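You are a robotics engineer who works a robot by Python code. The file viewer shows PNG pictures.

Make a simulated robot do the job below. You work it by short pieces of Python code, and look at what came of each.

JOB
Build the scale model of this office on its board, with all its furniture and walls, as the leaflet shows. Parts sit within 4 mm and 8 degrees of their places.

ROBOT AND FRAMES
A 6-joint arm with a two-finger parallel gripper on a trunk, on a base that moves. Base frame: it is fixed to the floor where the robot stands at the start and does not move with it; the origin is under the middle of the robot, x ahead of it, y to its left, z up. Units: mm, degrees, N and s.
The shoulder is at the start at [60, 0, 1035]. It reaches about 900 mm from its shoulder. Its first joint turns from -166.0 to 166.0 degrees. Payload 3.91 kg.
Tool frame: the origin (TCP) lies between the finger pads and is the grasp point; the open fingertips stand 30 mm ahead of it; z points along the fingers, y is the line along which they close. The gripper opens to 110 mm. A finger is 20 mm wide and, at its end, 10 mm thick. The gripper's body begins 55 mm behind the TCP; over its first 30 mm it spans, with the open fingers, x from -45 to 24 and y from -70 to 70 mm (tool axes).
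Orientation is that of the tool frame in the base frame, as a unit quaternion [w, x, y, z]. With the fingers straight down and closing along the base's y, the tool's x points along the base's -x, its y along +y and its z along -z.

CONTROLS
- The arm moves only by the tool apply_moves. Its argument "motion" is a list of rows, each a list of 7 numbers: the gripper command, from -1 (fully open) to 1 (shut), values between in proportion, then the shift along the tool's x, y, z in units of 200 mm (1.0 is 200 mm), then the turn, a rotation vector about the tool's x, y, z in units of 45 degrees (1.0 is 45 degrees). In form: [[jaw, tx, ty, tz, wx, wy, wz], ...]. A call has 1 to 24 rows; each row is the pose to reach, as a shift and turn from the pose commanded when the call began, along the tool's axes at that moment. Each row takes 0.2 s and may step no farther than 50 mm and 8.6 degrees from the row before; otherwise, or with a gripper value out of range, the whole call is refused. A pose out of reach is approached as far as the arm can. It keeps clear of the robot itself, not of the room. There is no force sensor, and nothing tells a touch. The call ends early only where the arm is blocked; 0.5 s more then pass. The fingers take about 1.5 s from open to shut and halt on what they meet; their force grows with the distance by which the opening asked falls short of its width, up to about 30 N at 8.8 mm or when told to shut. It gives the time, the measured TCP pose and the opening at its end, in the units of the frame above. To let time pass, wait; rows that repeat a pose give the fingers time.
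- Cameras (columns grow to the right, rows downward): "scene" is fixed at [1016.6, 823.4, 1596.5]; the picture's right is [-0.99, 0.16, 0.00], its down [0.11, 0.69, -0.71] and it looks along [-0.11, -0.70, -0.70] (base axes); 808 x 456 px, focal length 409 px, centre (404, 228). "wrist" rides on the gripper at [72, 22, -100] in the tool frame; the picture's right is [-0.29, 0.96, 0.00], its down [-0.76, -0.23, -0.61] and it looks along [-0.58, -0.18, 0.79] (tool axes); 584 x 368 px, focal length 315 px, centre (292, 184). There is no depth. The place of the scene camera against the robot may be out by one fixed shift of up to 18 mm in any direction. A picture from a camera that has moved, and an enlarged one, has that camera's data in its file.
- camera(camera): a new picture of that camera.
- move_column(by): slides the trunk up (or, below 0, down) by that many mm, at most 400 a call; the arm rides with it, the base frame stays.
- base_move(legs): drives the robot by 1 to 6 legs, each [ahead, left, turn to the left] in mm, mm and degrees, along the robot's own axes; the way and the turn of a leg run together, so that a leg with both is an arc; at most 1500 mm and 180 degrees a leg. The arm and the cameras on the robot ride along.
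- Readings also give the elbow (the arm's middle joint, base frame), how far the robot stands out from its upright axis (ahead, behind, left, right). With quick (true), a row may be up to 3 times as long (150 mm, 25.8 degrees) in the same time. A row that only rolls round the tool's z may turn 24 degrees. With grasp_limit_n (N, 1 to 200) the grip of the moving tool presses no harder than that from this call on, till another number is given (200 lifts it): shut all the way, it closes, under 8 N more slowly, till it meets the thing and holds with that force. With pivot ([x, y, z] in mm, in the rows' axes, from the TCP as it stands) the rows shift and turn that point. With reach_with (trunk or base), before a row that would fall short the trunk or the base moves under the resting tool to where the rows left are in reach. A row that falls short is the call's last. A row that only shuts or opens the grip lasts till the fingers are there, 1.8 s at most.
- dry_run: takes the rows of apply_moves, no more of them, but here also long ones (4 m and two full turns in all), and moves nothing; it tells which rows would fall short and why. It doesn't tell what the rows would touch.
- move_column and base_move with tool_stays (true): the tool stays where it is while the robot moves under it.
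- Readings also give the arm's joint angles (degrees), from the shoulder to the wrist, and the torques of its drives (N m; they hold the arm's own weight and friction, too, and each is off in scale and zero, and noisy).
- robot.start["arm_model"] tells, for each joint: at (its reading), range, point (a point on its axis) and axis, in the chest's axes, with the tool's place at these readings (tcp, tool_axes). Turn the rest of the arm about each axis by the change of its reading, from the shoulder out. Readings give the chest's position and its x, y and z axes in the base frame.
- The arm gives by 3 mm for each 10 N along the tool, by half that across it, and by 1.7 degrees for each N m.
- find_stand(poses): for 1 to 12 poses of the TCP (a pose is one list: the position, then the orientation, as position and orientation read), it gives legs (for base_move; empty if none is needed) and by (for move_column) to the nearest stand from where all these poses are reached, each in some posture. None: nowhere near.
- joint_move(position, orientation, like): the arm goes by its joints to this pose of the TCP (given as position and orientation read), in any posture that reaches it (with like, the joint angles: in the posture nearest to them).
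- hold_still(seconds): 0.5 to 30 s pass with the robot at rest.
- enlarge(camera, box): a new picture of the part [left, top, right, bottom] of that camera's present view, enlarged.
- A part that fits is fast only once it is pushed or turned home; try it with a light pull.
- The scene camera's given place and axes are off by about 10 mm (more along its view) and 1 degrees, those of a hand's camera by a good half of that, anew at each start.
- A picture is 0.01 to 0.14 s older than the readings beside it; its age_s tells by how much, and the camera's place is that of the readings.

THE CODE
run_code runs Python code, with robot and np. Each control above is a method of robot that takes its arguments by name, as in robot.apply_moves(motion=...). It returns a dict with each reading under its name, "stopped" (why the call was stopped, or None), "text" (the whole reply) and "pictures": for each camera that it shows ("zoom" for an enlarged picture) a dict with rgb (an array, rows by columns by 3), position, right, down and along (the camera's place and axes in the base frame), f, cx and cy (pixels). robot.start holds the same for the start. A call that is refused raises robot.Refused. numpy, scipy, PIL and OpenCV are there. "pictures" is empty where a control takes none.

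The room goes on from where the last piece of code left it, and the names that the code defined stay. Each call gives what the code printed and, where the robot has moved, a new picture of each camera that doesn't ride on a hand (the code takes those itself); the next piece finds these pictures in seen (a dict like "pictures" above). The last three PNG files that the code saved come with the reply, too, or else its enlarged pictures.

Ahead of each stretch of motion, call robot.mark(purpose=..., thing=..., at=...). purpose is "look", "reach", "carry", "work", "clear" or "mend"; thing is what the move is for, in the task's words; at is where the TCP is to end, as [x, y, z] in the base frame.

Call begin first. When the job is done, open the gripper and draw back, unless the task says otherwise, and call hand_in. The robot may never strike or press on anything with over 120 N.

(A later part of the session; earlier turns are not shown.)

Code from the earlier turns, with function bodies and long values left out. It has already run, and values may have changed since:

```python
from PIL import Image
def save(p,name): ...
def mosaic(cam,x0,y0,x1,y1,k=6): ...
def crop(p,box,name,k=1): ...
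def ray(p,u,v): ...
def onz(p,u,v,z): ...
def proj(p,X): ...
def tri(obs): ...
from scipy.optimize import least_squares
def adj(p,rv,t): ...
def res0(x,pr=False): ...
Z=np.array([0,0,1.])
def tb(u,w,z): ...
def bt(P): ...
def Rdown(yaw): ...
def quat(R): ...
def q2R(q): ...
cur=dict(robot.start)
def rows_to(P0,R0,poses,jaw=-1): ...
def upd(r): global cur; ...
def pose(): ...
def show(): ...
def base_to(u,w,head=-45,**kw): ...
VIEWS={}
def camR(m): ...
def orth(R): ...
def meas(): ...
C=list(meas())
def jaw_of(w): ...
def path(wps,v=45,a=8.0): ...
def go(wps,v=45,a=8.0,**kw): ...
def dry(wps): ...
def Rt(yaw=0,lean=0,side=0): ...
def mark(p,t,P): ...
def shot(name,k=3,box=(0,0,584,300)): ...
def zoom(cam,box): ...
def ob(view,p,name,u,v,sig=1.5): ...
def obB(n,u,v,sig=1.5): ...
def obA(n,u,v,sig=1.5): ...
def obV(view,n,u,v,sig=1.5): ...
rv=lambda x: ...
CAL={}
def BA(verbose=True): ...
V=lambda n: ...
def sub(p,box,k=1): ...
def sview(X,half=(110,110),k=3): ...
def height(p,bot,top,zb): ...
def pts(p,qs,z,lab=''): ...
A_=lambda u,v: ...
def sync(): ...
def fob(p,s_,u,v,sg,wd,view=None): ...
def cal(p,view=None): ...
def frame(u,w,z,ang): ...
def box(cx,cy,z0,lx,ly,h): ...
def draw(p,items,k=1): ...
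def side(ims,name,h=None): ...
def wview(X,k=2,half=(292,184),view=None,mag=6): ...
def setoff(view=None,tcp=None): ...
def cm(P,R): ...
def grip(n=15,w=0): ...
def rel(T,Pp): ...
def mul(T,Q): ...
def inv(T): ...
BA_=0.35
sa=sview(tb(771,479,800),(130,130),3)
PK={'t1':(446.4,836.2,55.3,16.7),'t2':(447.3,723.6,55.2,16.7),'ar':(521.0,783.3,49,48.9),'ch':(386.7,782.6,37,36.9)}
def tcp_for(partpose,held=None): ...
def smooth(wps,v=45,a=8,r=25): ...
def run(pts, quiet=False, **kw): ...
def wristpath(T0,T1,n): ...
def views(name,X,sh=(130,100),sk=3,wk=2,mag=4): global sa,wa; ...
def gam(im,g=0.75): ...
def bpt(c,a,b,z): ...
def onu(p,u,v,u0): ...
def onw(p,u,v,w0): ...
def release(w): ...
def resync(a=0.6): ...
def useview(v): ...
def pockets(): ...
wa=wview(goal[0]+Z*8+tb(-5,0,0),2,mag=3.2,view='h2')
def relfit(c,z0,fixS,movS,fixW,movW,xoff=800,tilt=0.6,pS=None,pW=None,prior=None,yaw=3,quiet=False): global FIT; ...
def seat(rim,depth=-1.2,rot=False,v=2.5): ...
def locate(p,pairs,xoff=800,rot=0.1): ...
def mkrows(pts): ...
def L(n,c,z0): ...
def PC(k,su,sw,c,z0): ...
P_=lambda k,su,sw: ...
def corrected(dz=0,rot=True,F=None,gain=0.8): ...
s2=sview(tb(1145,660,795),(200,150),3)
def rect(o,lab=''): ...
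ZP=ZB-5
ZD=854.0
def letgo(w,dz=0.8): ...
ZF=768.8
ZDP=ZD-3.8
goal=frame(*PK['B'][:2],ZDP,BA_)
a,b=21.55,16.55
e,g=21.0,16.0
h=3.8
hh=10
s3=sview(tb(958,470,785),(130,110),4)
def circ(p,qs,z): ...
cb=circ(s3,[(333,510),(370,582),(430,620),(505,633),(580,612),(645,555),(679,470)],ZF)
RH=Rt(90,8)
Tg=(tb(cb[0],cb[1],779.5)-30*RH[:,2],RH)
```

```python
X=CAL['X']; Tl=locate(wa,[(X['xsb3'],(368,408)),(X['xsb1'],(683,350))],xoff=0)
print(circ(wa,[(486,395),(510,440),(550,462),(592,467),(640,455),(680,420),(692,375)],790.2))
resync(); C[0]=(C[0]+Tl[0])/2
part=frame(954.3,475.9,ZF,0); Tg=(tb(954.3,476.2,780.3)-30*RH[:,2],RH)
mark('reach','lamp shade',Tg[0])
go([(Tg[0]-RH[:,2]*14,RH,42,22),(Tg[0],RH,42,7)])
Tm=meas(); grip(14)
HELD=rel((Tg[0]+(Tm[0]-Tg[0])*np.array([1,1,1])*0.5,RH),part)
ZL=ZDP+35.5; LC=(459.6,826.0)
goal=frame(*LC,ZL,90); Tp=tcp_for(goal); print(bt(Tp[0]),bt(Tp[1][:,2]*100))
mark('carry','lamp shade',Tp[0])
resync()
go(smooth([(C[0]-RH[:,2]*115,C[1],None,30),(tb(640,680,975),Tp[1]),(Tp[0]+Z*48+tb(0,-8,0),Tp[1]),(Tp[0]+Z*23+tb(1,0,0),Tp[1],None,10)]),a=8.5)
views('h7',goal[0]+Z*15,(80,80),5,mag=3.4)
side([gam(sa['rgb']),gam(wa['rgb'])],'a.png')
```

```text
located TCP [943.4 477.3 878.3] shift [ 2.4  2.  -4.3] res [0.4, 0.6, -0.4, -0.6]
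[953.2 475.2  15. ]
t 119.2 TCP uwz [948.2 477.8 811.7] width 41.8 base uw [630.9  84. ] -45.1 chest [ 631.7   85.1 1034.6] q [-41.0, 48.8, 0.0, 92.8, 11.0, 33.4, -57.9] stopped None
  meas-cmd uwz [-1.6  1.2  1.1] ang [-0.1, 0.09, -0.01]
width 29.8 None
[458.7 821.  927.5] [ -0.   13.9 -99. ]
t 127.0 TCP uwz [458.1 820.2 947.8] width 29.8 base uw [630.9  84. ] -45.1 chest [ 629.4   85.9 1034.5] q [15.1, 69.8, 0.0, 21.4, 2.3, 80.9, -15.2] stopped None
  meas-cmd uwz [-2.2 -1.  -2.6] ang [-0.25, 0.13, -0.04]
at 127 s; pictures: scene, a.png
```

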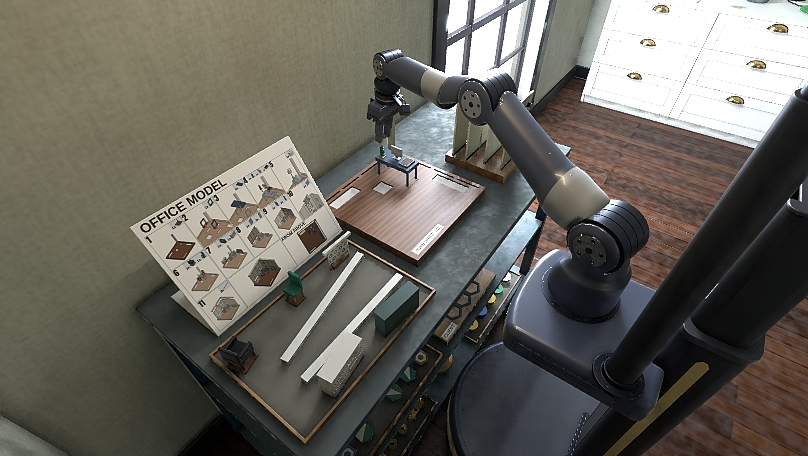

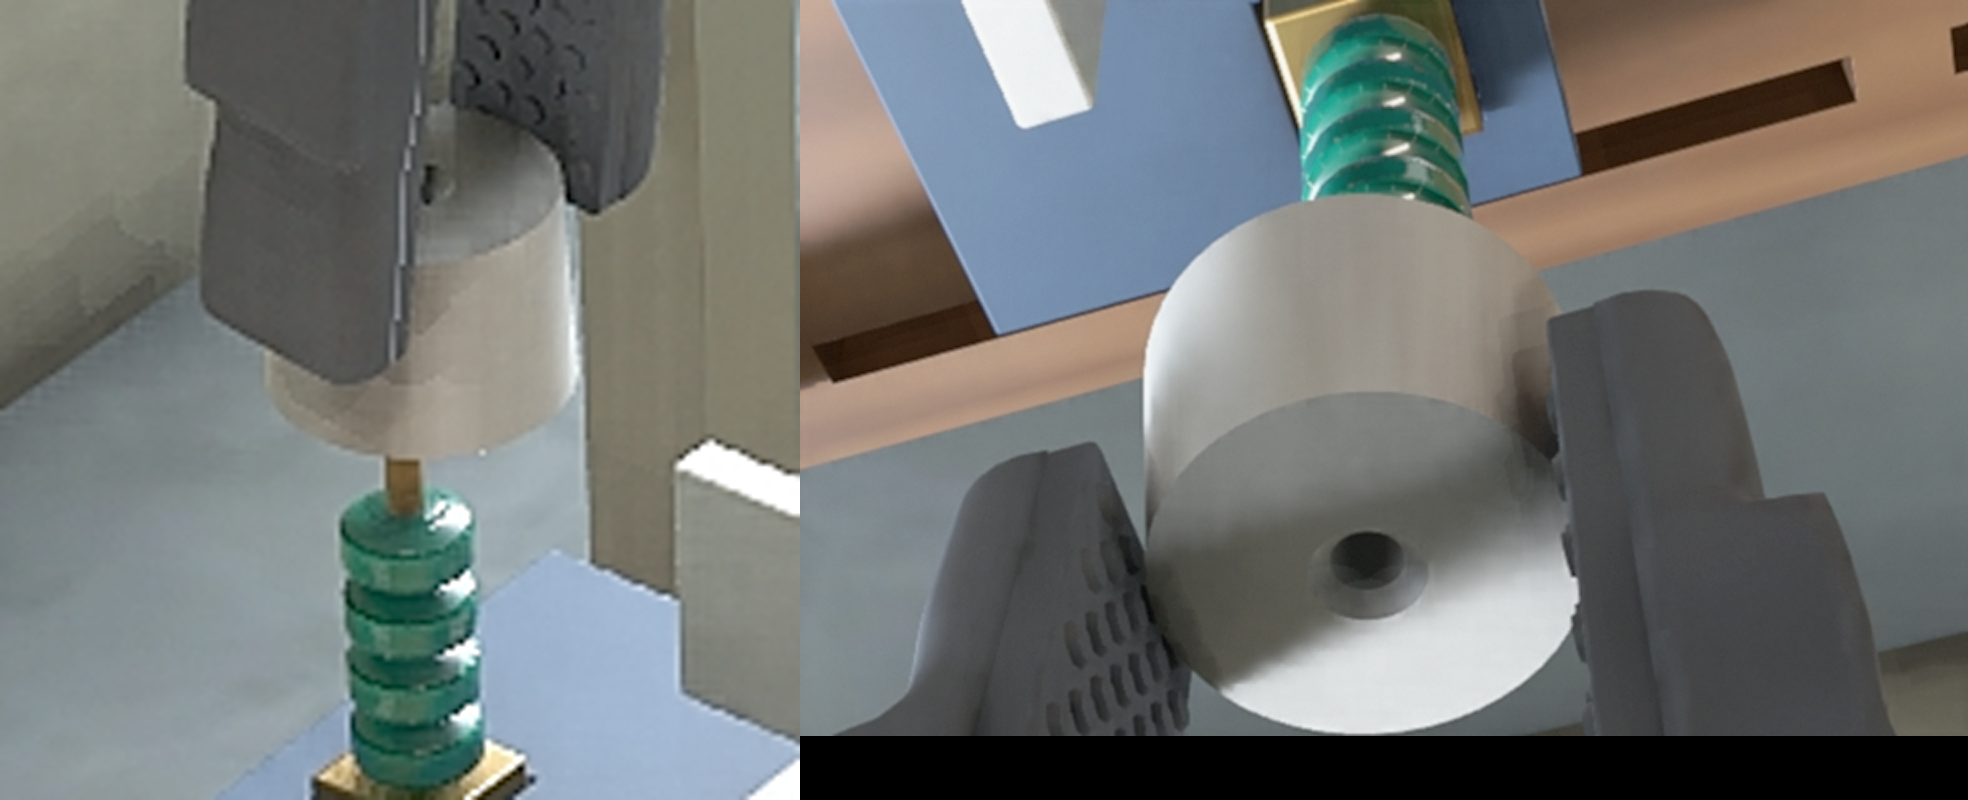

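```python
def circpicks(p,pxs,r,dz,c,z0,guess,xoff=0):
    """turn rim pixels into tangent-line picks, from a guessed offset"""
    out=[]; th=np.radians(np.arange(0,360,0.5))
    q=proj(p,[bpt(c,r*np.cos(t),r*np.sin(t),z0+dz)+guess for t in th])
    for px in pxs:
        t=th[np.argmin(np.linalg.norm(q-[px[0]-xoff,px[1]],axis=1))]; c_,s_=np.cos(t),np.sin(t)
        out.append((((r*c_+s_,r*s_-c_,dz),(r*c_-s_,r*s_+c_,dz)),px))
    return out
def shadefit(Sb,St,Wb,Wt,fS,fW,hole,g0):
    g_=g0
    for it in range(3):
        import io,contextlib
        with contextlib.redirect_stdout(io.StringIO() if it<2 else __import__('sys').stdout):
            relfit(LC,ZL,fS,circpicks(sa,Sb,16,0,LC,ZL,g_)+circpicks(sa,St,15.1,21.4,LC,ZL,g_),fW,
               circpicks(wa,Wb,16,0,LC,ZL,g_,800)+circpicks(wa,Wt,15.1,21.4,LC,ZL,g_,800)+[((0,0,21.4),hole)],tilt=2,yaw=0.01)
        g_=FIT['t']
zd=ZD-ZL; zb_=ZDP+6-ZL
shadefit([(290,425),(350,451),(420,458),(490,450),(545,420),(578,370)],[(420,265),(480,258),(530,232),(562,175),(545,140)],
 [(1180,285),(1260,220),(1370,194),(1470,212),(1540,270)],[(1180,470),(1260,415),(1370,391),(1470,410),(1572,620),(1510,700),(1370,735),(1230,700)],
 [((8,8,zb_),(311,781)),((-8,-8,zb_),(528,762)),((-43.85,17.4,zd),(555,548)),((0,0,0),(406,510))],
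 [((8,8,zb_),(1483,130)),((-43.85,17.4,zd),(998,334)),((15.85,17.4,zd),(1581,175))],(1369,575),tb(-2,0,20))
```

```text
offset uwz [-1.86, -0.73, 18.06] +- [0.34, 0.37, 0.39] rot(u,w,z) [-0.3, 0.92, -0.0] +- [0.32, 0.43, 0.01]
scene shift [-0.3  0.1 -0.2] wrist shift [-0.7  0.4 -0.1] res [1.1, 0.0, 0.2, -0.4, -3.4, -0.4, 1.4, 8.2, -0.9, -0.9, -0.6, -1.4, 0.3, -0.9, 0.4, -0.4, 1.2, -0.2, -2.8, -1.4, -2.2, 0.3, 1.2, 1.3, 1.7, 1.0, 1.0, -0.7, -2.7, 0.5, -0.3, 0.7, -0.4, 0.4, 4.1, -2.1, -0.3, -0.4, 0.1, 0.6]
at 127 s; pictures: none, as the robot has not moved
```

```python
mark('work','lamp shade',corrected(0,True)[0])
t0=np.array(cur['joint torques'])
go([corrected(16.5,True)+(None,2),corrected(7,True)+(None,3.2)])
print(np.round(np.array(cur['joint torques'])-t0,2).tolist())
views('h7b',goal[0]+Z*10,(80,80),4,wk=1,mag=3.4)
side([gam(sa['rgb']),gam(wa['rgb'])],'a.png')
```

```text
t 128.3 TCP uwz [461.6 820.2 937.3] width 29.8 base uw [630.9  84. ] -45.1 chest [ 629.3   86.  1034.5] q [14.5, 70.7, 0.0, 21.4, 1.3, 80.3, -14.6] stopped None
  meas-cmd uwz [-0.7 -1.5 -2.2] ang [0.01, 0.22, 0.06]
[0.36, -0.17, -0.05, 0.24, 0.03, -0.01, -0.04]
at 128 s; pictures: scene, a.png
```

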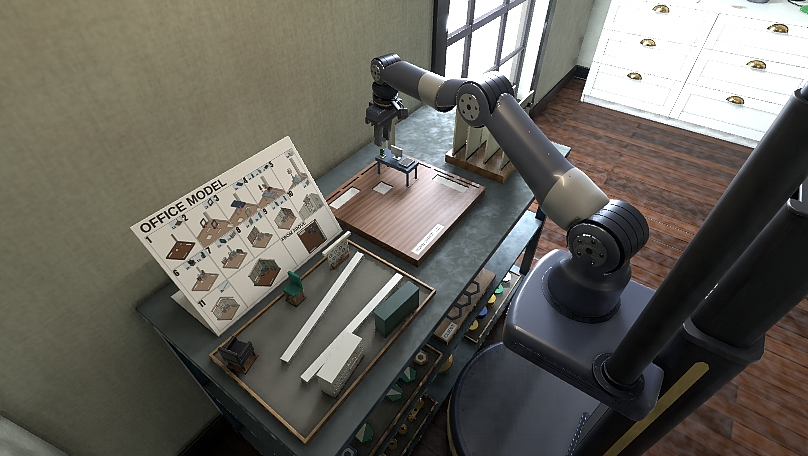

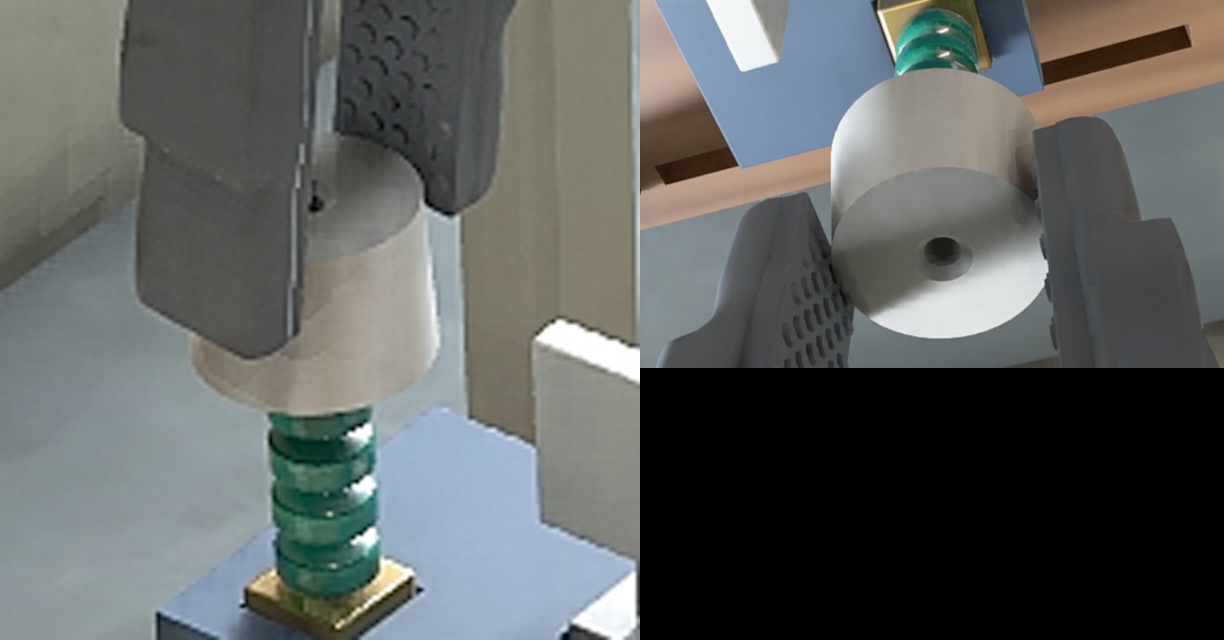

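```python
t0=np.array(cur['joint torques'])
go([(C[0]-Z*7.3+tb(-0.4,0,0),C[1],None,2.5)])
print(np.round(np.array(cur['joint torques'])-t0,2).tolist())
views('h7c',goal[0]+Z*10,(80,80),4,wk=1,mag=3.4)
s4=sview(tb(968,702,805),(110,130),3)
side([gam(sa['rgb']),gam(s4['rgb'])],'a.png')
```

```text
t 129.6 TCP uwz [460.8 821.7 933. ] width 29.0 base uw [630.9  84. ] -45.1 chest [ 629.5   85.7 1034.5] q [14.5, 70.7, 0.0, 22.2, 1.4, 79.2, -14.8] stopped None
  meas-cmd uwz [-0.6 -0.4  0.1] ang [-0.31, 0.22, 0.1]
[0.02, 1.92, 0.01, 2.47, -0.1, 0.04, 0.02]
at 130 s; pictures: scene, a.png
```

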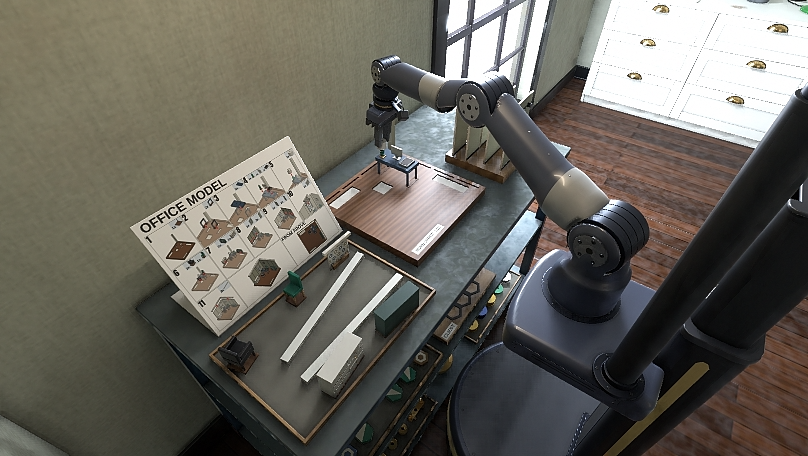

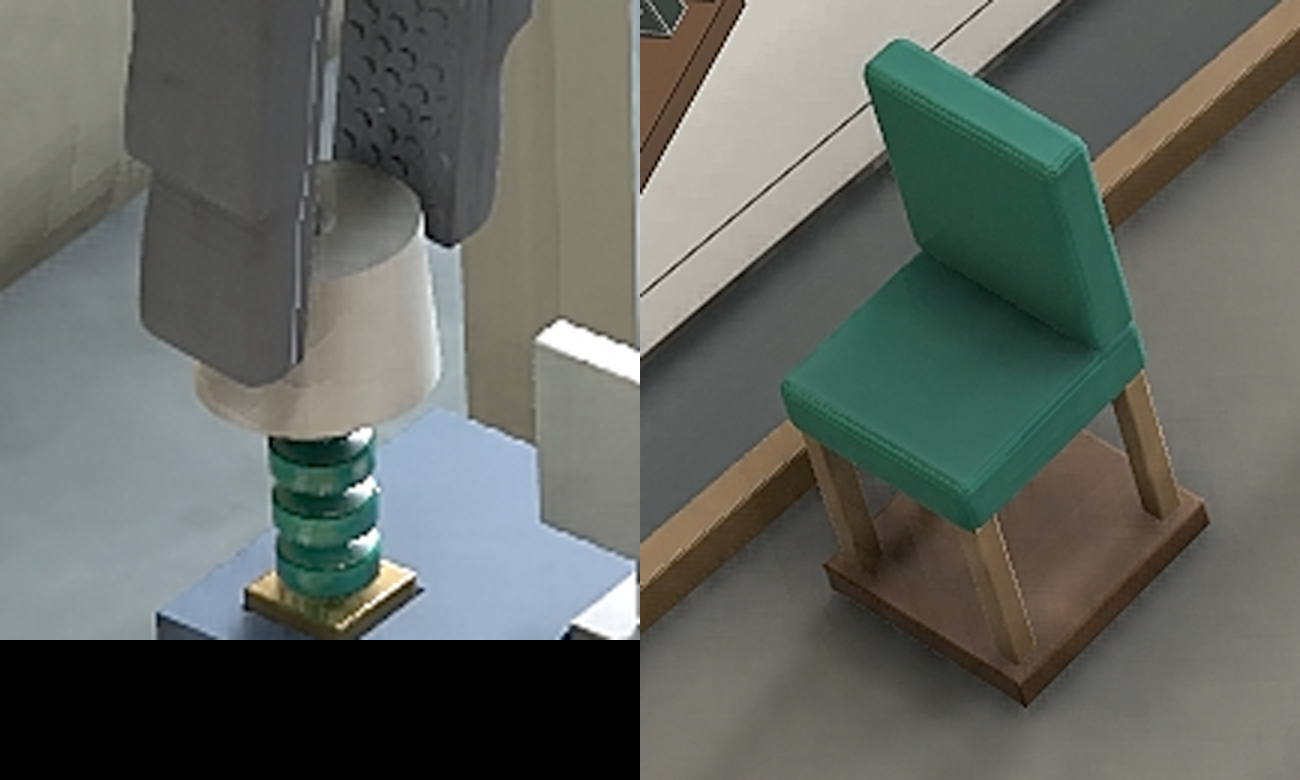

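```python
cg=rect(pts(s4,[(822-640,564),(1021-640,682),(1205-640,502)],ZF+5),'green chair')
s2=cal(s2)
for z in(838,840): pts(s2,[(122,262),(97,300),(452,375),(420,415)],z,'armchair back top')
mark('clear','lamp shade',C[0]+Z*40)
letgo(42,1.0); resync()
RA=Rt(15.8,20); bk=tb(1148.1+19.5*np.cos(np.radians(15.8)),675.2-19.5*np.sin(np.radians(15.8)),831); Tg=(bk-22*RA[:,2],RA)
mark('reach','armchair',Tg[0])
go(smooth([(C[0]+Z*32+tb(0,-10,0),C[1],42,16),(tb(600,730,975),Rt(5,12),26),(Tg[0]-RA[:,2]*85,RA,26),(Tg[0]-RA[:,2]*40,RA,26,18)]),a=8.5)
views('v10',tb(1150,675,805),(100,100),3,wk=2,mag=2.2)
SD=sview(tb(446,790,870),(130,130),3)
side([gam(SD['rgb']),gam(wa['rgb'])],'a.png')
```

```text
[[986.4, 719.6, 773.8], [984.3, 683.7, 773.8], [949.2, 685.0, 773.8]]
green chair centre [967.8 702.3 773.8] sides 35.9 35.1 angles 86.6 177.9
armchair back top [[1169.5, 694.3, 838.0], [1174.1, 692.6, 838.0], [1156.9, 652.6, 838.0], [1162.1, 651.5, 838.0]]
armchair back top [[1169.9, 692.8, 840.0], [1174.4, 691.1, 840.0], [1157.3, 651.2, 840.0], [1162.4, 650.1, 840.0]]
width 42.2
t 136.3 TCP uwz [1162.   650.3  894.2] width 25.7 base uw [630.9  84. ] -45.1 chest [ 630.4   86.2 1034.7] q [-49.3, 74.8, 0.0, 22.3, -11.7, 66.5, 37.0] stopped None
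  meas-cmd uwz [-0.3  2.2  4.1] ang [0.17, -0.02, -0.3]
at 136 s; pictures: scene, a.png
```

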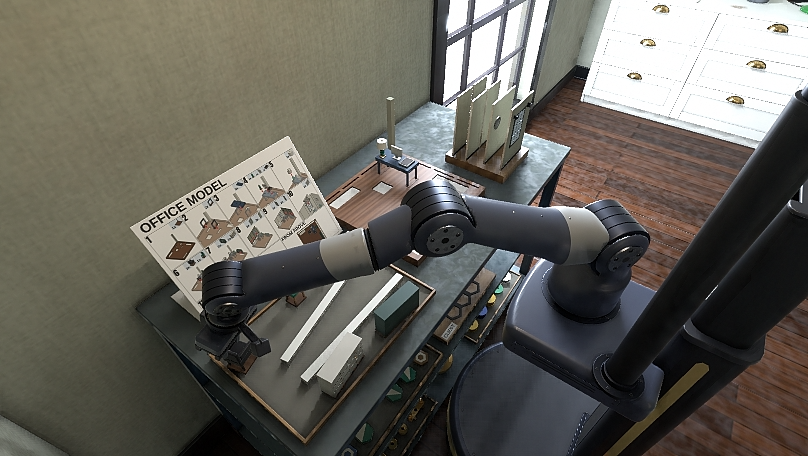

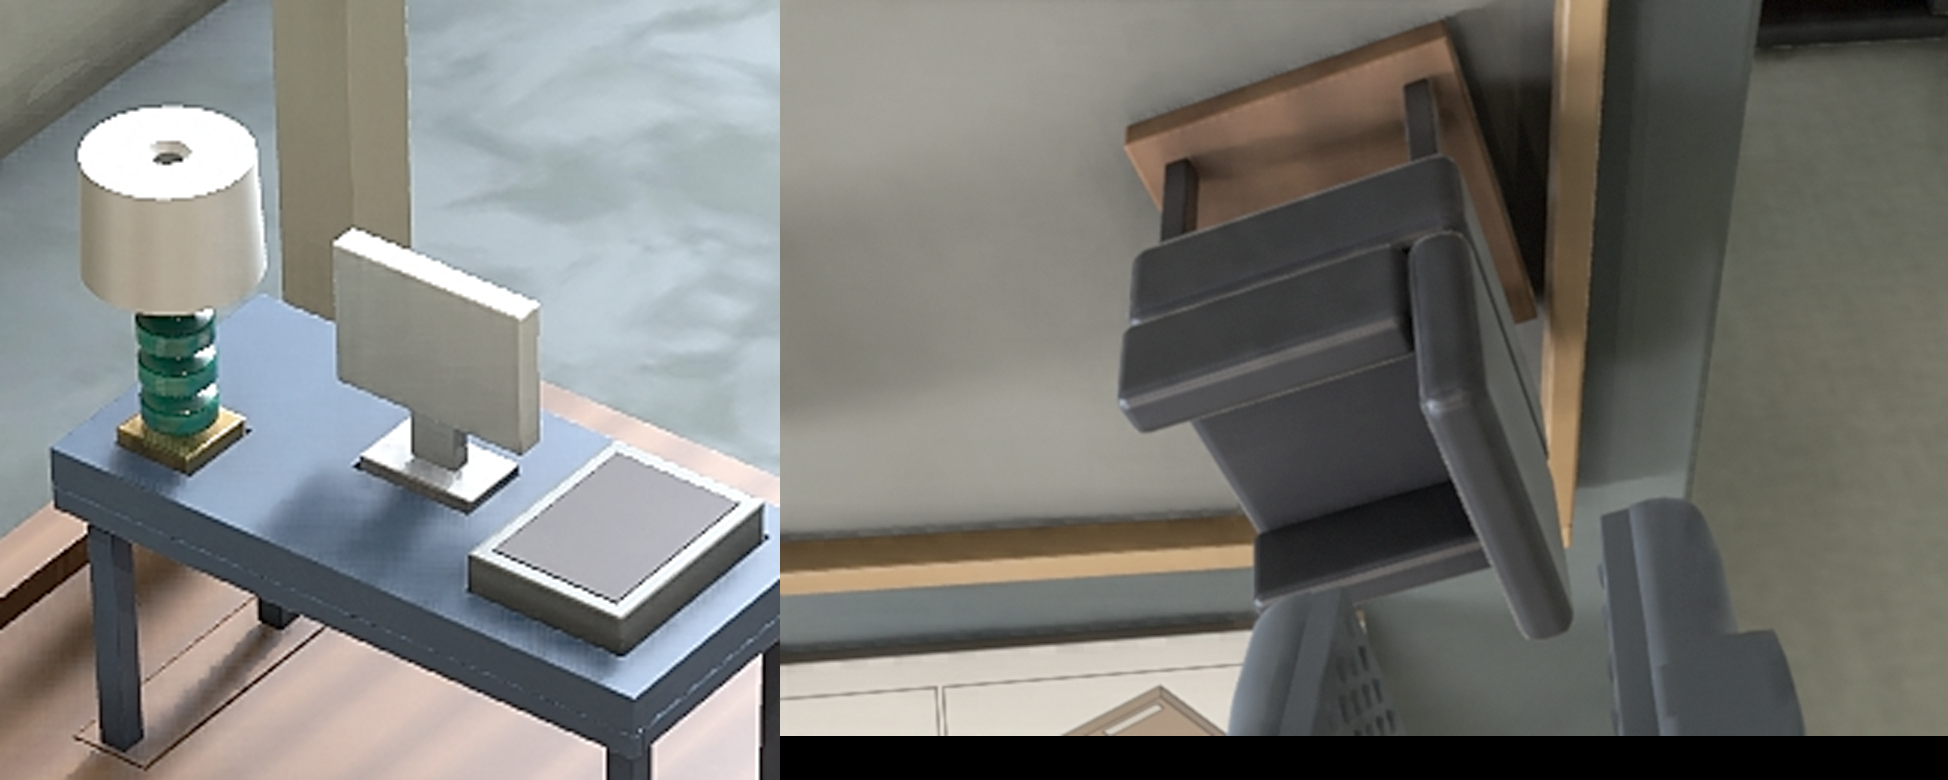

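```python
X=CAL['X']; Tl=locate(wa,[(X['xa0'],(1123,146)),(X['xa1'],(1446,35)),(tb(1177.6,692.1,773.8),(1537,318))],xoff=780)
o=pts(wa,[(1447-780,402),(1548-780,632)],839.5); print(o.mean(0))
for a_,b_ in [((1447-780,402),(434,392)),((1548-780,632),(112,280))]:
    X_,e_=tri([(wa,*a_),(s2,*b_)]); print(bt(X_),e_)
resync(); C[0]=(C[0]+Tl[0])/2
part=frame(1148.05,675.3,ZF,-15.7); RA=Rt(15.7,20)
bk=tb(1166.3,670.5,832); Tg=(bk-22*RA[:,2],RA)
mark('reach','armchair',Tg[0])
go([(Tg[0]-RA[:,2]*14,RA,22,16),(Tg[0],RA,22,7)])
Tm=meas(); grip(22)
HELD=rel((Tg[0]+(Tm[0]-Tg[0])*0.5,RA),part)
goal=frame(*PK['ar'][:2],ZP,BA_); Tp=tcp_for(goal); print(bt(Tp[0]),bt(Tp[1][:,2]*100))
mark('carry','armchair',Tp[0])
resync()
go(smooth([(C[0]+Z*100+tb(-25,-35,0),C[1],None,30),(tb(720,690,955),Tp[1]),(Tp[0]+Z*55+tb(18,-8,0),Tp[1]),(Tp[0]+Z*11+tb(1,0,0),Tp[1],None,13)]),a=8.5)
views('h8',goal[0]+Z*10,(100,90),4,mag=3.4)
side([gam(sa['rgb']),gam(wa['rgb'])],'a.png')
```

```text
located TCP [1160.6  650.4  894.1] shift [-0.2 -1.3  0.8] res [-0.1, -1.2, -0.9, 0.9, 1.5, 0.1]
 [[1160.3, 652.2, 839.5], [1172.3, 693.1, 839.5]]
[1166.3  672.6  839.5]
[1160.3  649.2  842.8] [0.04, 0.04]
[1172.1  690.9  841.2] [0.07, 0.07]
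t 137.6 TCP uwz [1163.8  663.6  852.1] width 22.0 base uw [630.9  84. ] -45.1 chest [ 630.5   86.3 1034.7] q [-48.7, 80.8, 0.0, 17.4, -11.8, 65.1, 36.8] stopped None
  meas-cmd uwz [-0.9  0.7 -1.4] ang [-0.07, 0.18, -0.25]
width 7.3 None
[538.5 775.8 868. ] [ -0.2  34.2 -94. ]
t 144.4 TCP uwz [538.2 774.8 875.7] width 7.3 base uw [630.9  84. ] -45.1 chest [ 630.    87.3 1035.3] q [9.3, 56.5, 0.0, 62.7, 4.9, 41.1, -12.0] stopped None
  meas-cmd uwz [-1.3 -1.3 -3. ] ang [0.05, 0.21, -0.11]
at 144 s; pictures: scene, a.png
```

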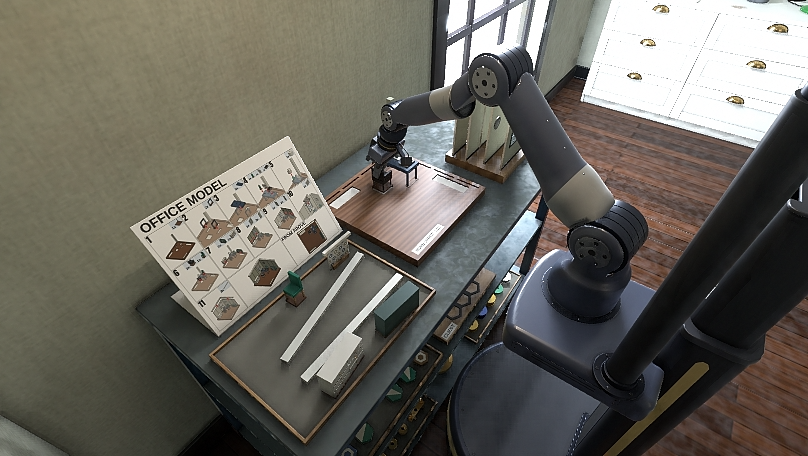

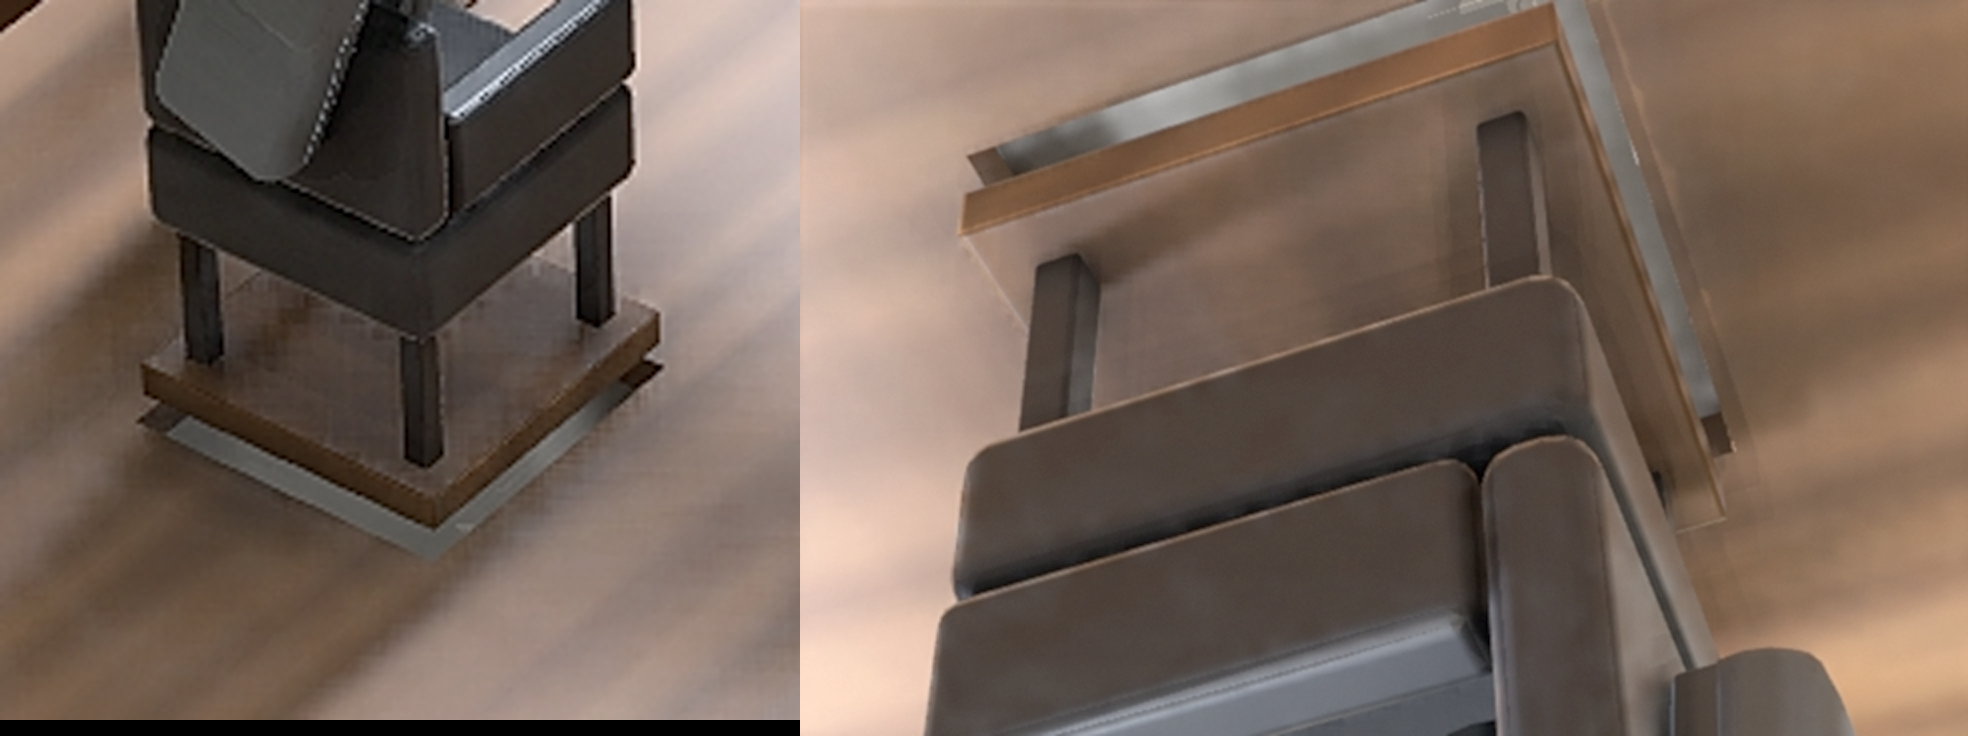

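```python
a=24.45;e=23.95;h=5
relfit(PK['ar'],ZP,[((a,a,h),(135,421)),((a,-a,h),(436,562)),((-a,-a,h),(665,367))],
 [((e,e,5),(140,364)),((e,-e,5),(434,502)),((-e,-e,5),(660,312)),((e,e,0),(142,392)),((e,-e,0),(434,530)),((-e,-e,0),(660,340))],
 [((-a,-a,h),(965,154)),((a,a,h),(1735,450)),(((-a,-a,h),(a,-a,h)),(1420,2)),(((a,-a,h),(a,a,h)),(1585,0))],
 [((-e,-e,0),(964,194)),((e,-e,0),(1554,2)),((-e,-e,5),(959,235)),((e,-e,5),(1558,40)),((e,e,5),(1726,519))],tilt=1.5)
go([corrected(6.5)+(None,3)])
views('h8b',goal[0]+Z*5+tb(0,-6,0),(100,90),4,mag=3.4)
side([gam(sa['rgb']),gam(wa['rgb'])],'a.png')
```

```text
offset uwz [-1.32, 0.88, 8.06] +- [0.15, 0.22, 0.31] rot(u,w,z) [-0.14, -0.04, -0.1] +- [0.29, 0.32, 0.2]
scene shift [-0.2  0.2 -0.1] wrist shift [-0.6  0.9  0.5] res [1.3, -0.0, -0.7, -0.9, 0.3, 0.1, 0.2, -0.4, -1.0, -1.0, -0.2, -0.1, 0.3, 0.9, -0.3, 0.4, 0.2, 1.2, 1.0, -0.4, 0.1, -0.1, -0.1, -0.7, -0.1, 0.5, -0.1, -0.5, -0.5, 0.0, 0.1, 0.0, 0.2, 0.3]
t 144.9 TCP uwz [539.7 772.6 874.5] width 7.3 base uw [630.9  84. ] -45.1 chest [ 630.    87.3 1035.3] q [9.2, 56.6, 0.0, 63.1, 4.9, 40.7, -11.9] stopped None
  meas-cmd uwz [-1.  -1.8 -2.2] ang [-0.06, 0.2, -0.17]
at 145 s; pictures: scene, a.png
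```

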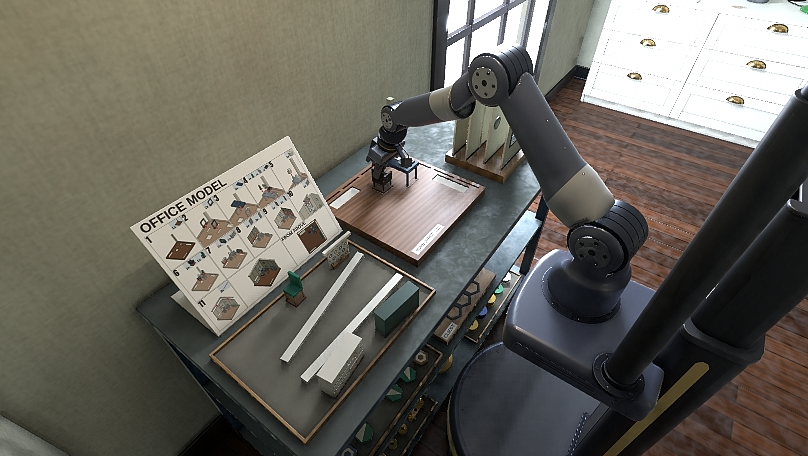

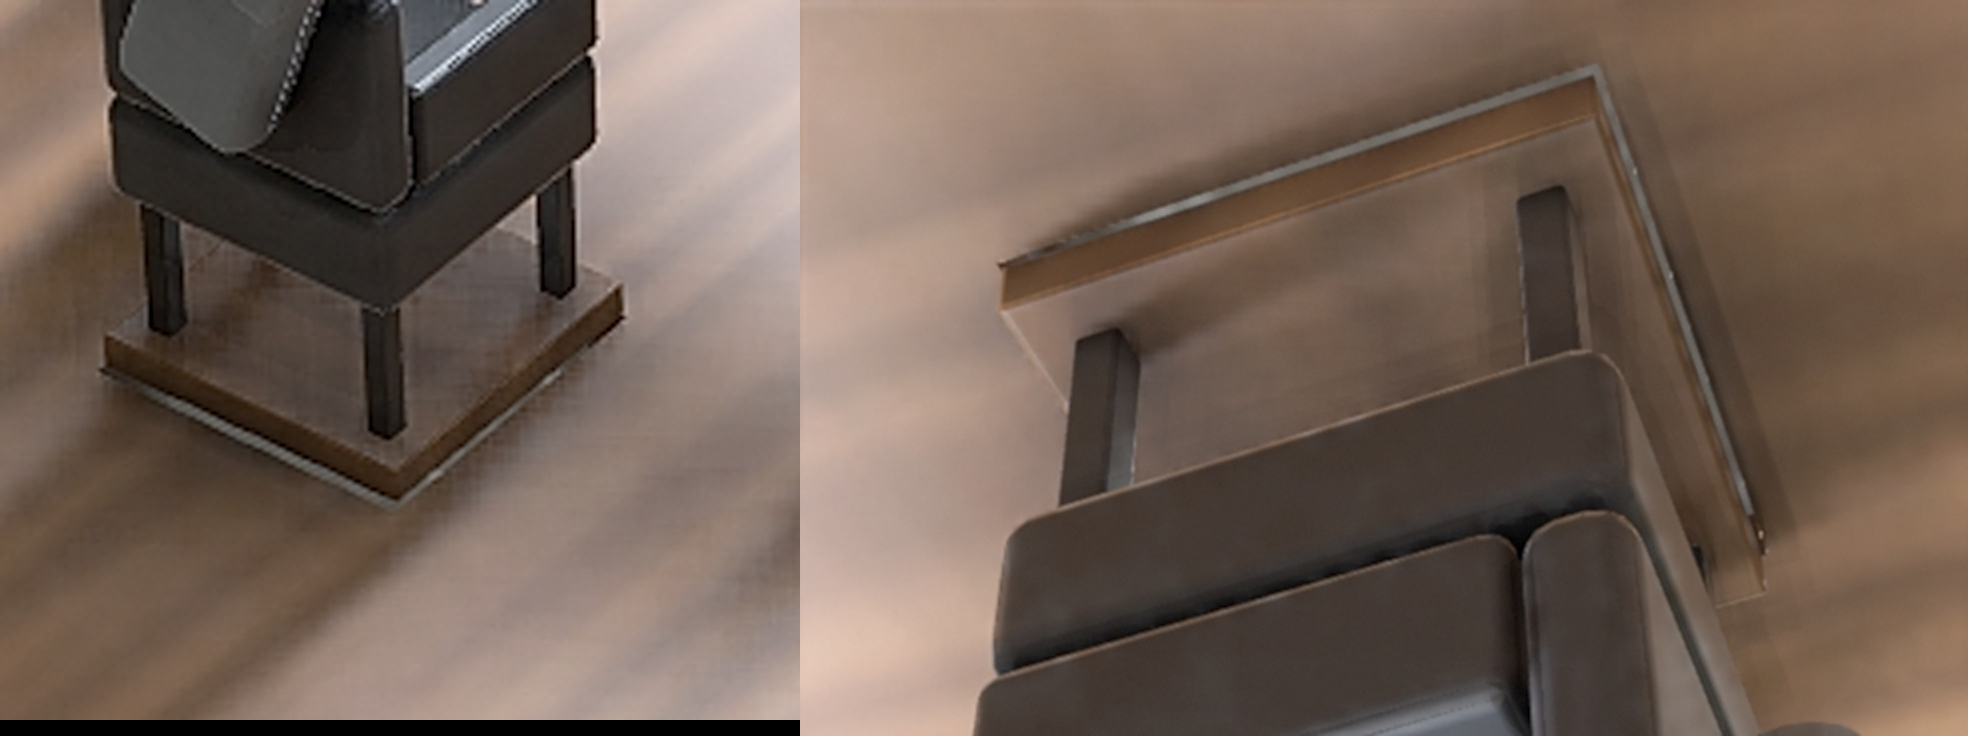

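```python
relfit(PK['ar'],ZP,[((a,a,h),(96,370)),((a,-a,h),(396,511)),((-a,-a,h),(626,316))],
 [((e,e,5),(103,335)),((e,-e,5),(397,473)),((-e,-e,5),(623,283)),((e,-e,0),(397,501))],
 [((-a,-a,h),(997,265)),((a,a,h),(1767,551)),((a,-a,h),(1598,63))],
 [((-e,-e,0),(1004,268)),((e,-e,0),(1594,76)),((-e,-e,5),(1000,309)),((e,-e,5),(1598,114)),((e,e,5),(1766,593))],tilt=1.0)
mark('work','armchair',corrected(0,False)[0])
seat(5.6,-1.0)
views('h8c',goal[0]+Z*5+tb(0,-6,0),(100,90),2,wk=1,mag=3.4)
side([gam(sa['rgb']),gam(wa['rgb'])],'a.png')
```

```text
offset uwz [0.03, -0.4, 5.94] +- [0.15, 0.22, 0.32] rot(u,w,z) [-0.05, 0.14, -0.17] +- [0.3, 0.33, 0.2]
scene shift [-0.2  0.  -0.1] wrist shift [-0.6  0.6 -0.4] res [1.3, 0.4, -0.2, -0.5, 0.3, 0.6, 0.3, -0.4, -1.1, -0.9, -0.1, 0.3, -0.4, 0.5, 0.8, -0.7, 0.2, 0.7, -0.5, 0.5, 0.3, 0.4, -0.2, -0.5, -0.8, -0.1, 0.0, 0.1, 0.2, -0.3]
t 146.0 TCP uwz [540.3 773.9 868. ] width 7.3 base uw [630.9  84. ] -45.1 chest [ 630.    87.2 1035.4] q [9.1, 57.3, 0.0, 62.9, 4.8, 40.1, -11.8] stopped None
  meas-cmd uwz [-0.5 -1.6 -2.7] ang [-0.08, 0.09, -0.2]
torque change [-0.44, 1.32, 0.01, 0.58, 0.1, 0.04, 0.02]
at 146 s; pictures: scene, a.png
```

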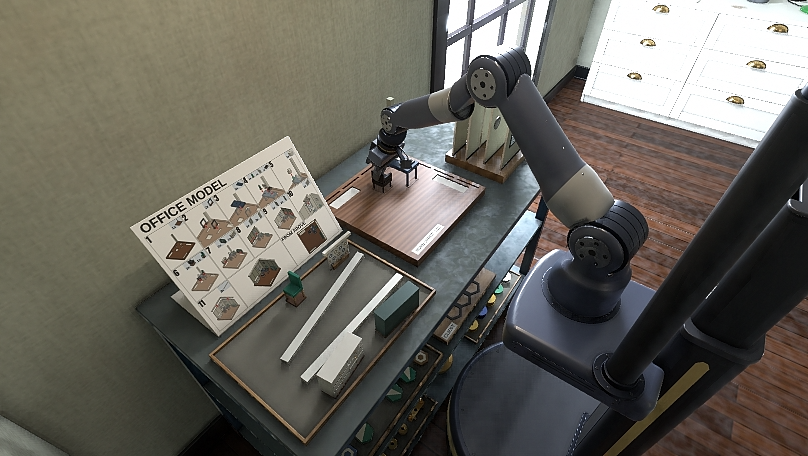

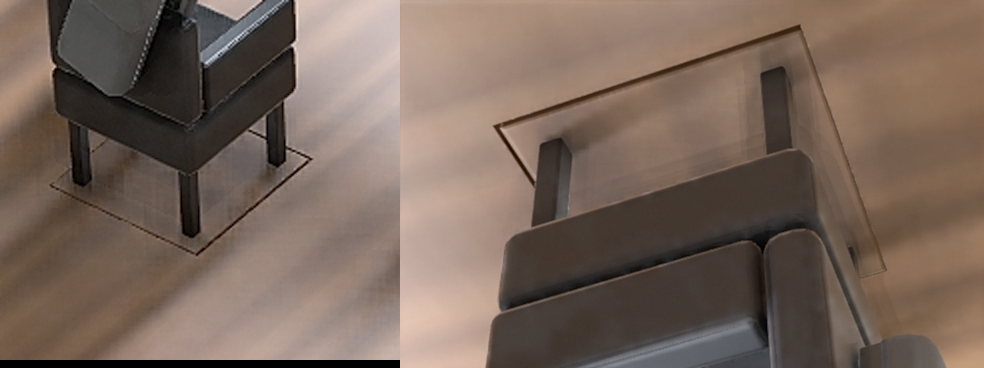

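```python
mark('clear','armchair',C[0]+Z*45)
letgo(20,0.4); resync()
RG=Rt(2.8,8); bk=tb(953.7,703,841); Tg=(bk-22*RG[:,2],RG)
mark('reach','green chair',Tg[0])
go(smooth([(C[0]-C[1][:,2]*45+Z*8,C[1],20,22),(tb(760,700,945),Rt(2,12),24),(Tg[0]-RG[:,2]*72,RG,24),(Tg[0]-RG[:,2]*38,RG,24,17)]),a=8.5)
views('v11',tb(965,702,805),(100,100),3,wk=2,mag=2.2)
Image.fromarray(gam(wa['rgb'])).save('a.png')
```

```text
width 20.2
t 150.9 TCP uwz [951.8 695.1 902.7] width 23.8 base uw [630.9  84. ] -45.1 chest [ 631.2   86.  1034.6] q [-31.4, 60.3, 0.0, 48.1, -4.0, 64.5, 30.4] stopped None
  meas-cmd uwz [-1.4  0.4  2.4] ang [-0.01, 0.2, -0.2]
at 151 s; pictures: scene, a.png
```

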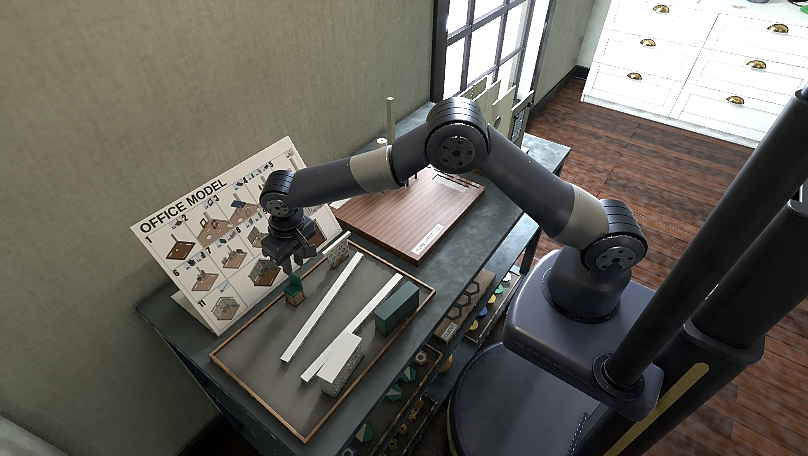

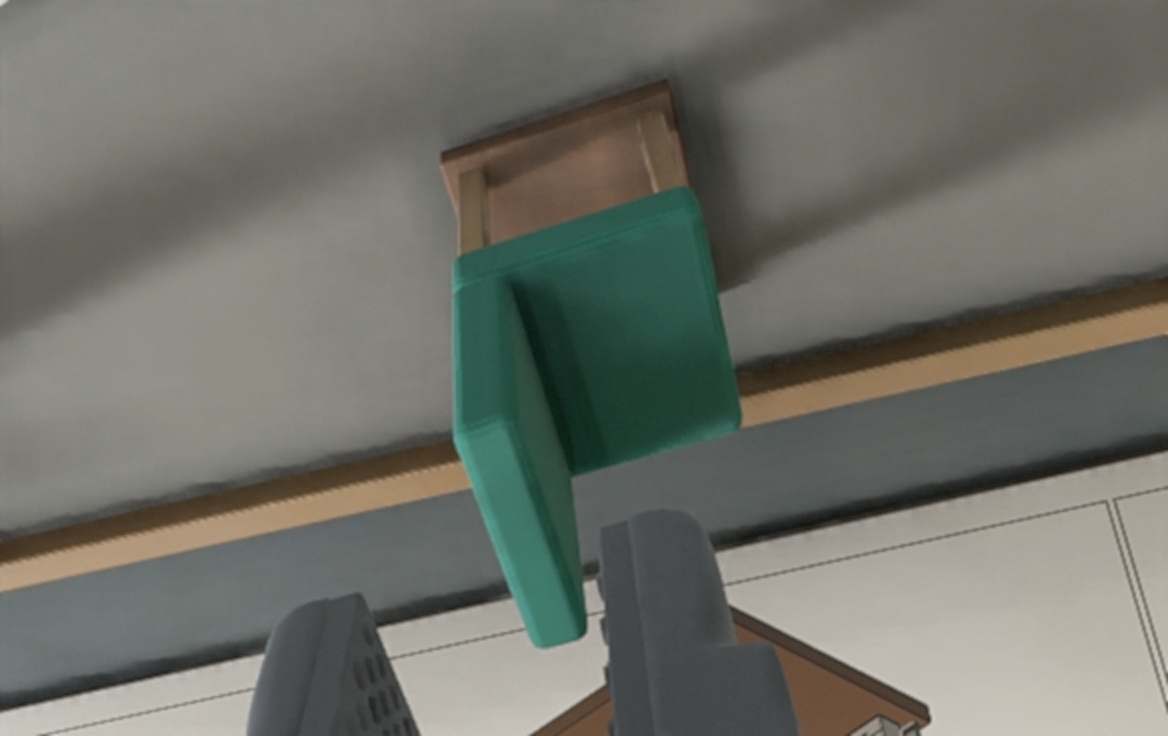

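```python
s4=cal(s4)
for a_,b_ in [((441,166),(1205-640,502)),((671,93),(1021-640,682)),((486,431),(1068-640,156)),((560,641),(884-640,54))]:
    X_,e_=tri([(wa,*a_),(s4,*b_)]); print(bt(X_),e_)
cg=rect(pts(s4,[(822-640,564),(1021-640,682),(1205-640,502)],ZF+5),'green chair')
Tl=locate(wa,[(tb(949.2,685.0,773.8),(441,166)),(tb(984.3,683.7,773.8),(671,93))],xoff=0)
resync(); C[0]=(C[0]+Tl[0])/2
part=frame(967.8,702.3,ZF,-2.8)
bk=tb(954.2,703,840); Tg=(bk-22*RG[:,2],RG)
mark('reach','green chair',Tg[0])
go([(Tg[0]-RG[:,2]*14,RG,21,16),(Tg[0],RG,21,7)])
Tm=meas(); grip(20)
views('g11',tb(967,690,780),(100,100),3,wk=2,mag=4)
Image.fromarray(gam(wa['rgb'])).save('a.png')
```

```text
[948.2 686.7 771.4] [0.06, 0.06]
[984.  684.6 772.8] [0.21, 0.21]
[953.5 687.6 849.8] [0.26, 0.26]
[954.9 720.  848.9] [0.11, 0.11]
 [[986.4, 719.6, 773.8], [984.3, 683.7, 773.8], [949.2, 685.0, 773.8]]
green chair centre [967.8 702.3 773.8] sides 35.9 35.1 angles 86.6 177.9
located TCP [952.2 695.  900.6] shift [ 0.4 -0.  -2.2] res [0.1, -0.5, -0.1, 0.4]
t 152.2 TCP uwz [954.1 699.  861.4] width 21.0 base uw [630.9  84. ] -45.1 chest [ 631.3   86.  1034.6] q [-31.4, 64.3, 0.0, 47.8, -4.2, 60.9, 30.7] stopped None
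  meas-cmd uwz [-1.  -0.4 -0.7] ang [0.02, 0.14, -0.2]
width 7.0 None
at 153 s; pictures: scene, a.png
```

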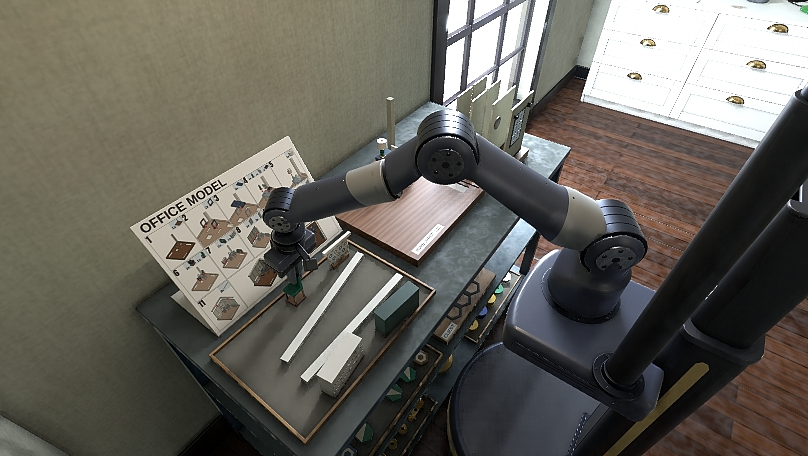

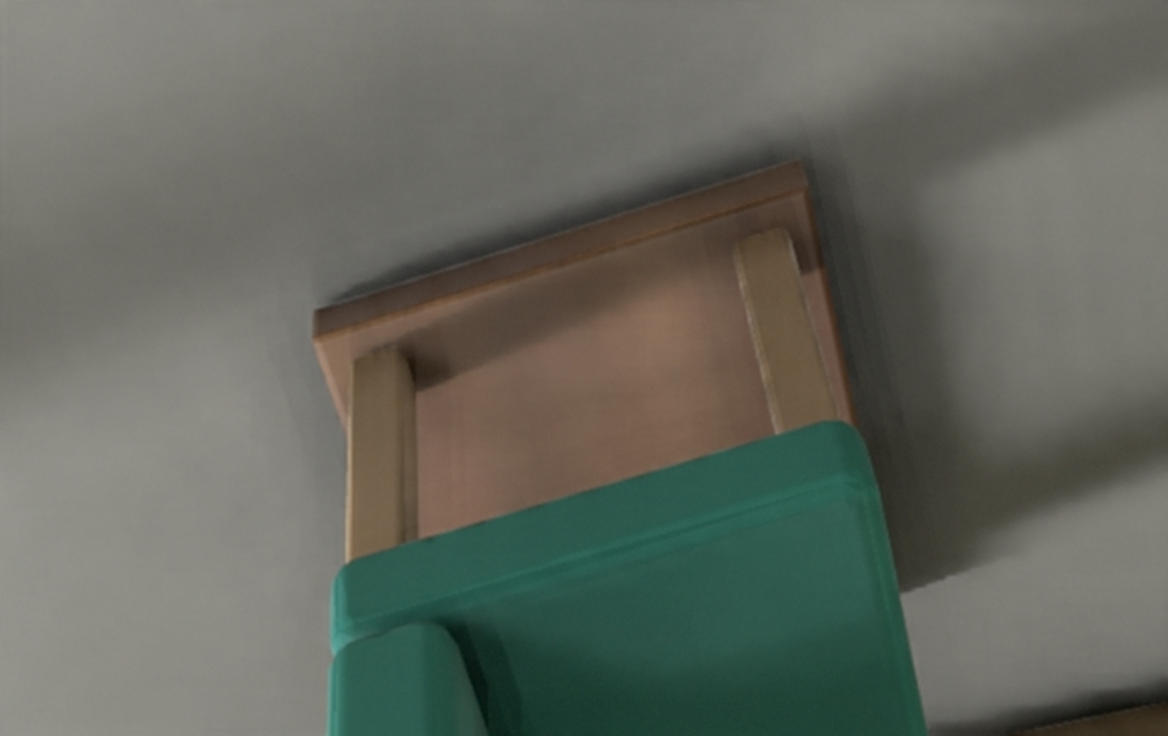

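```python
o=pts(wa,[(311,340),(807,189)],ZF+5); d=o[1]-o[0]; ang=np.degrees(np.arctan2(d[1],d[0])); print(np.linalg.norm(d),ang)
cc=(o[0]+o[1])[:2]/2+17.9*np.array([-np.sin(np.radians(ang)),np.cos(np.radians(ang))]); print(cc)
HELD=rel(VIEWS['g11']['tcp'],frame(cc[0],cc[1],ZF,ang))
goal=frame(*PK['ch'][:2],ZP,BA_); Tp=tcp_for(goal); print(bt(Tp[0]),bt(Tp[1][:,2]*100))
mark('carry','green chair',Tp[0])
resync()
go(smooth([(C[0]+Z*85+tb(-10,-50,0),C[1],None,30),(tb(700,610,950),Tp[1]),(Tp[0]+Z*55+tb(0,-150,0),Tp[1]),(Tp[0]+Z*30+tb(0,-4,0),Tp[1],None,32),(Tp[0]+Z*11,Tp[1],None,10)],r=40),a=8.5)
views('h9',goal[0]+Z*8+tb(0,-10,0),(110,150),3,mag=4)
sa=sview(goal[0]+Z*50,(110,130),3)
side([gam(sa['rgb']),gam(wa['rgb'])],'a.png')
```

```text
[[948.5, 686.1, 773.8], [984.1, 684.4, 773.8]]
35.65975648240707 -2.8625680432714127
[967.2 703.1]
[373. 778. 877.] [  0.   13.6 -99.1]
t 159.9 TCP uwz [372.9 776.5 888.6] width 7.0 base uw [630.9  84. ] -45.1 chest [ 629.    86.1 1035.7] q [23.1, 69.7, 0.0, 31.8, 3.4, 71.1, -23.8] stopped None
  meas-cmd uwz [ 0.  -1.2  1.3] ang [-0.23, 0.1, -0.07]
at 160 s; pictures: scene, a.png
```

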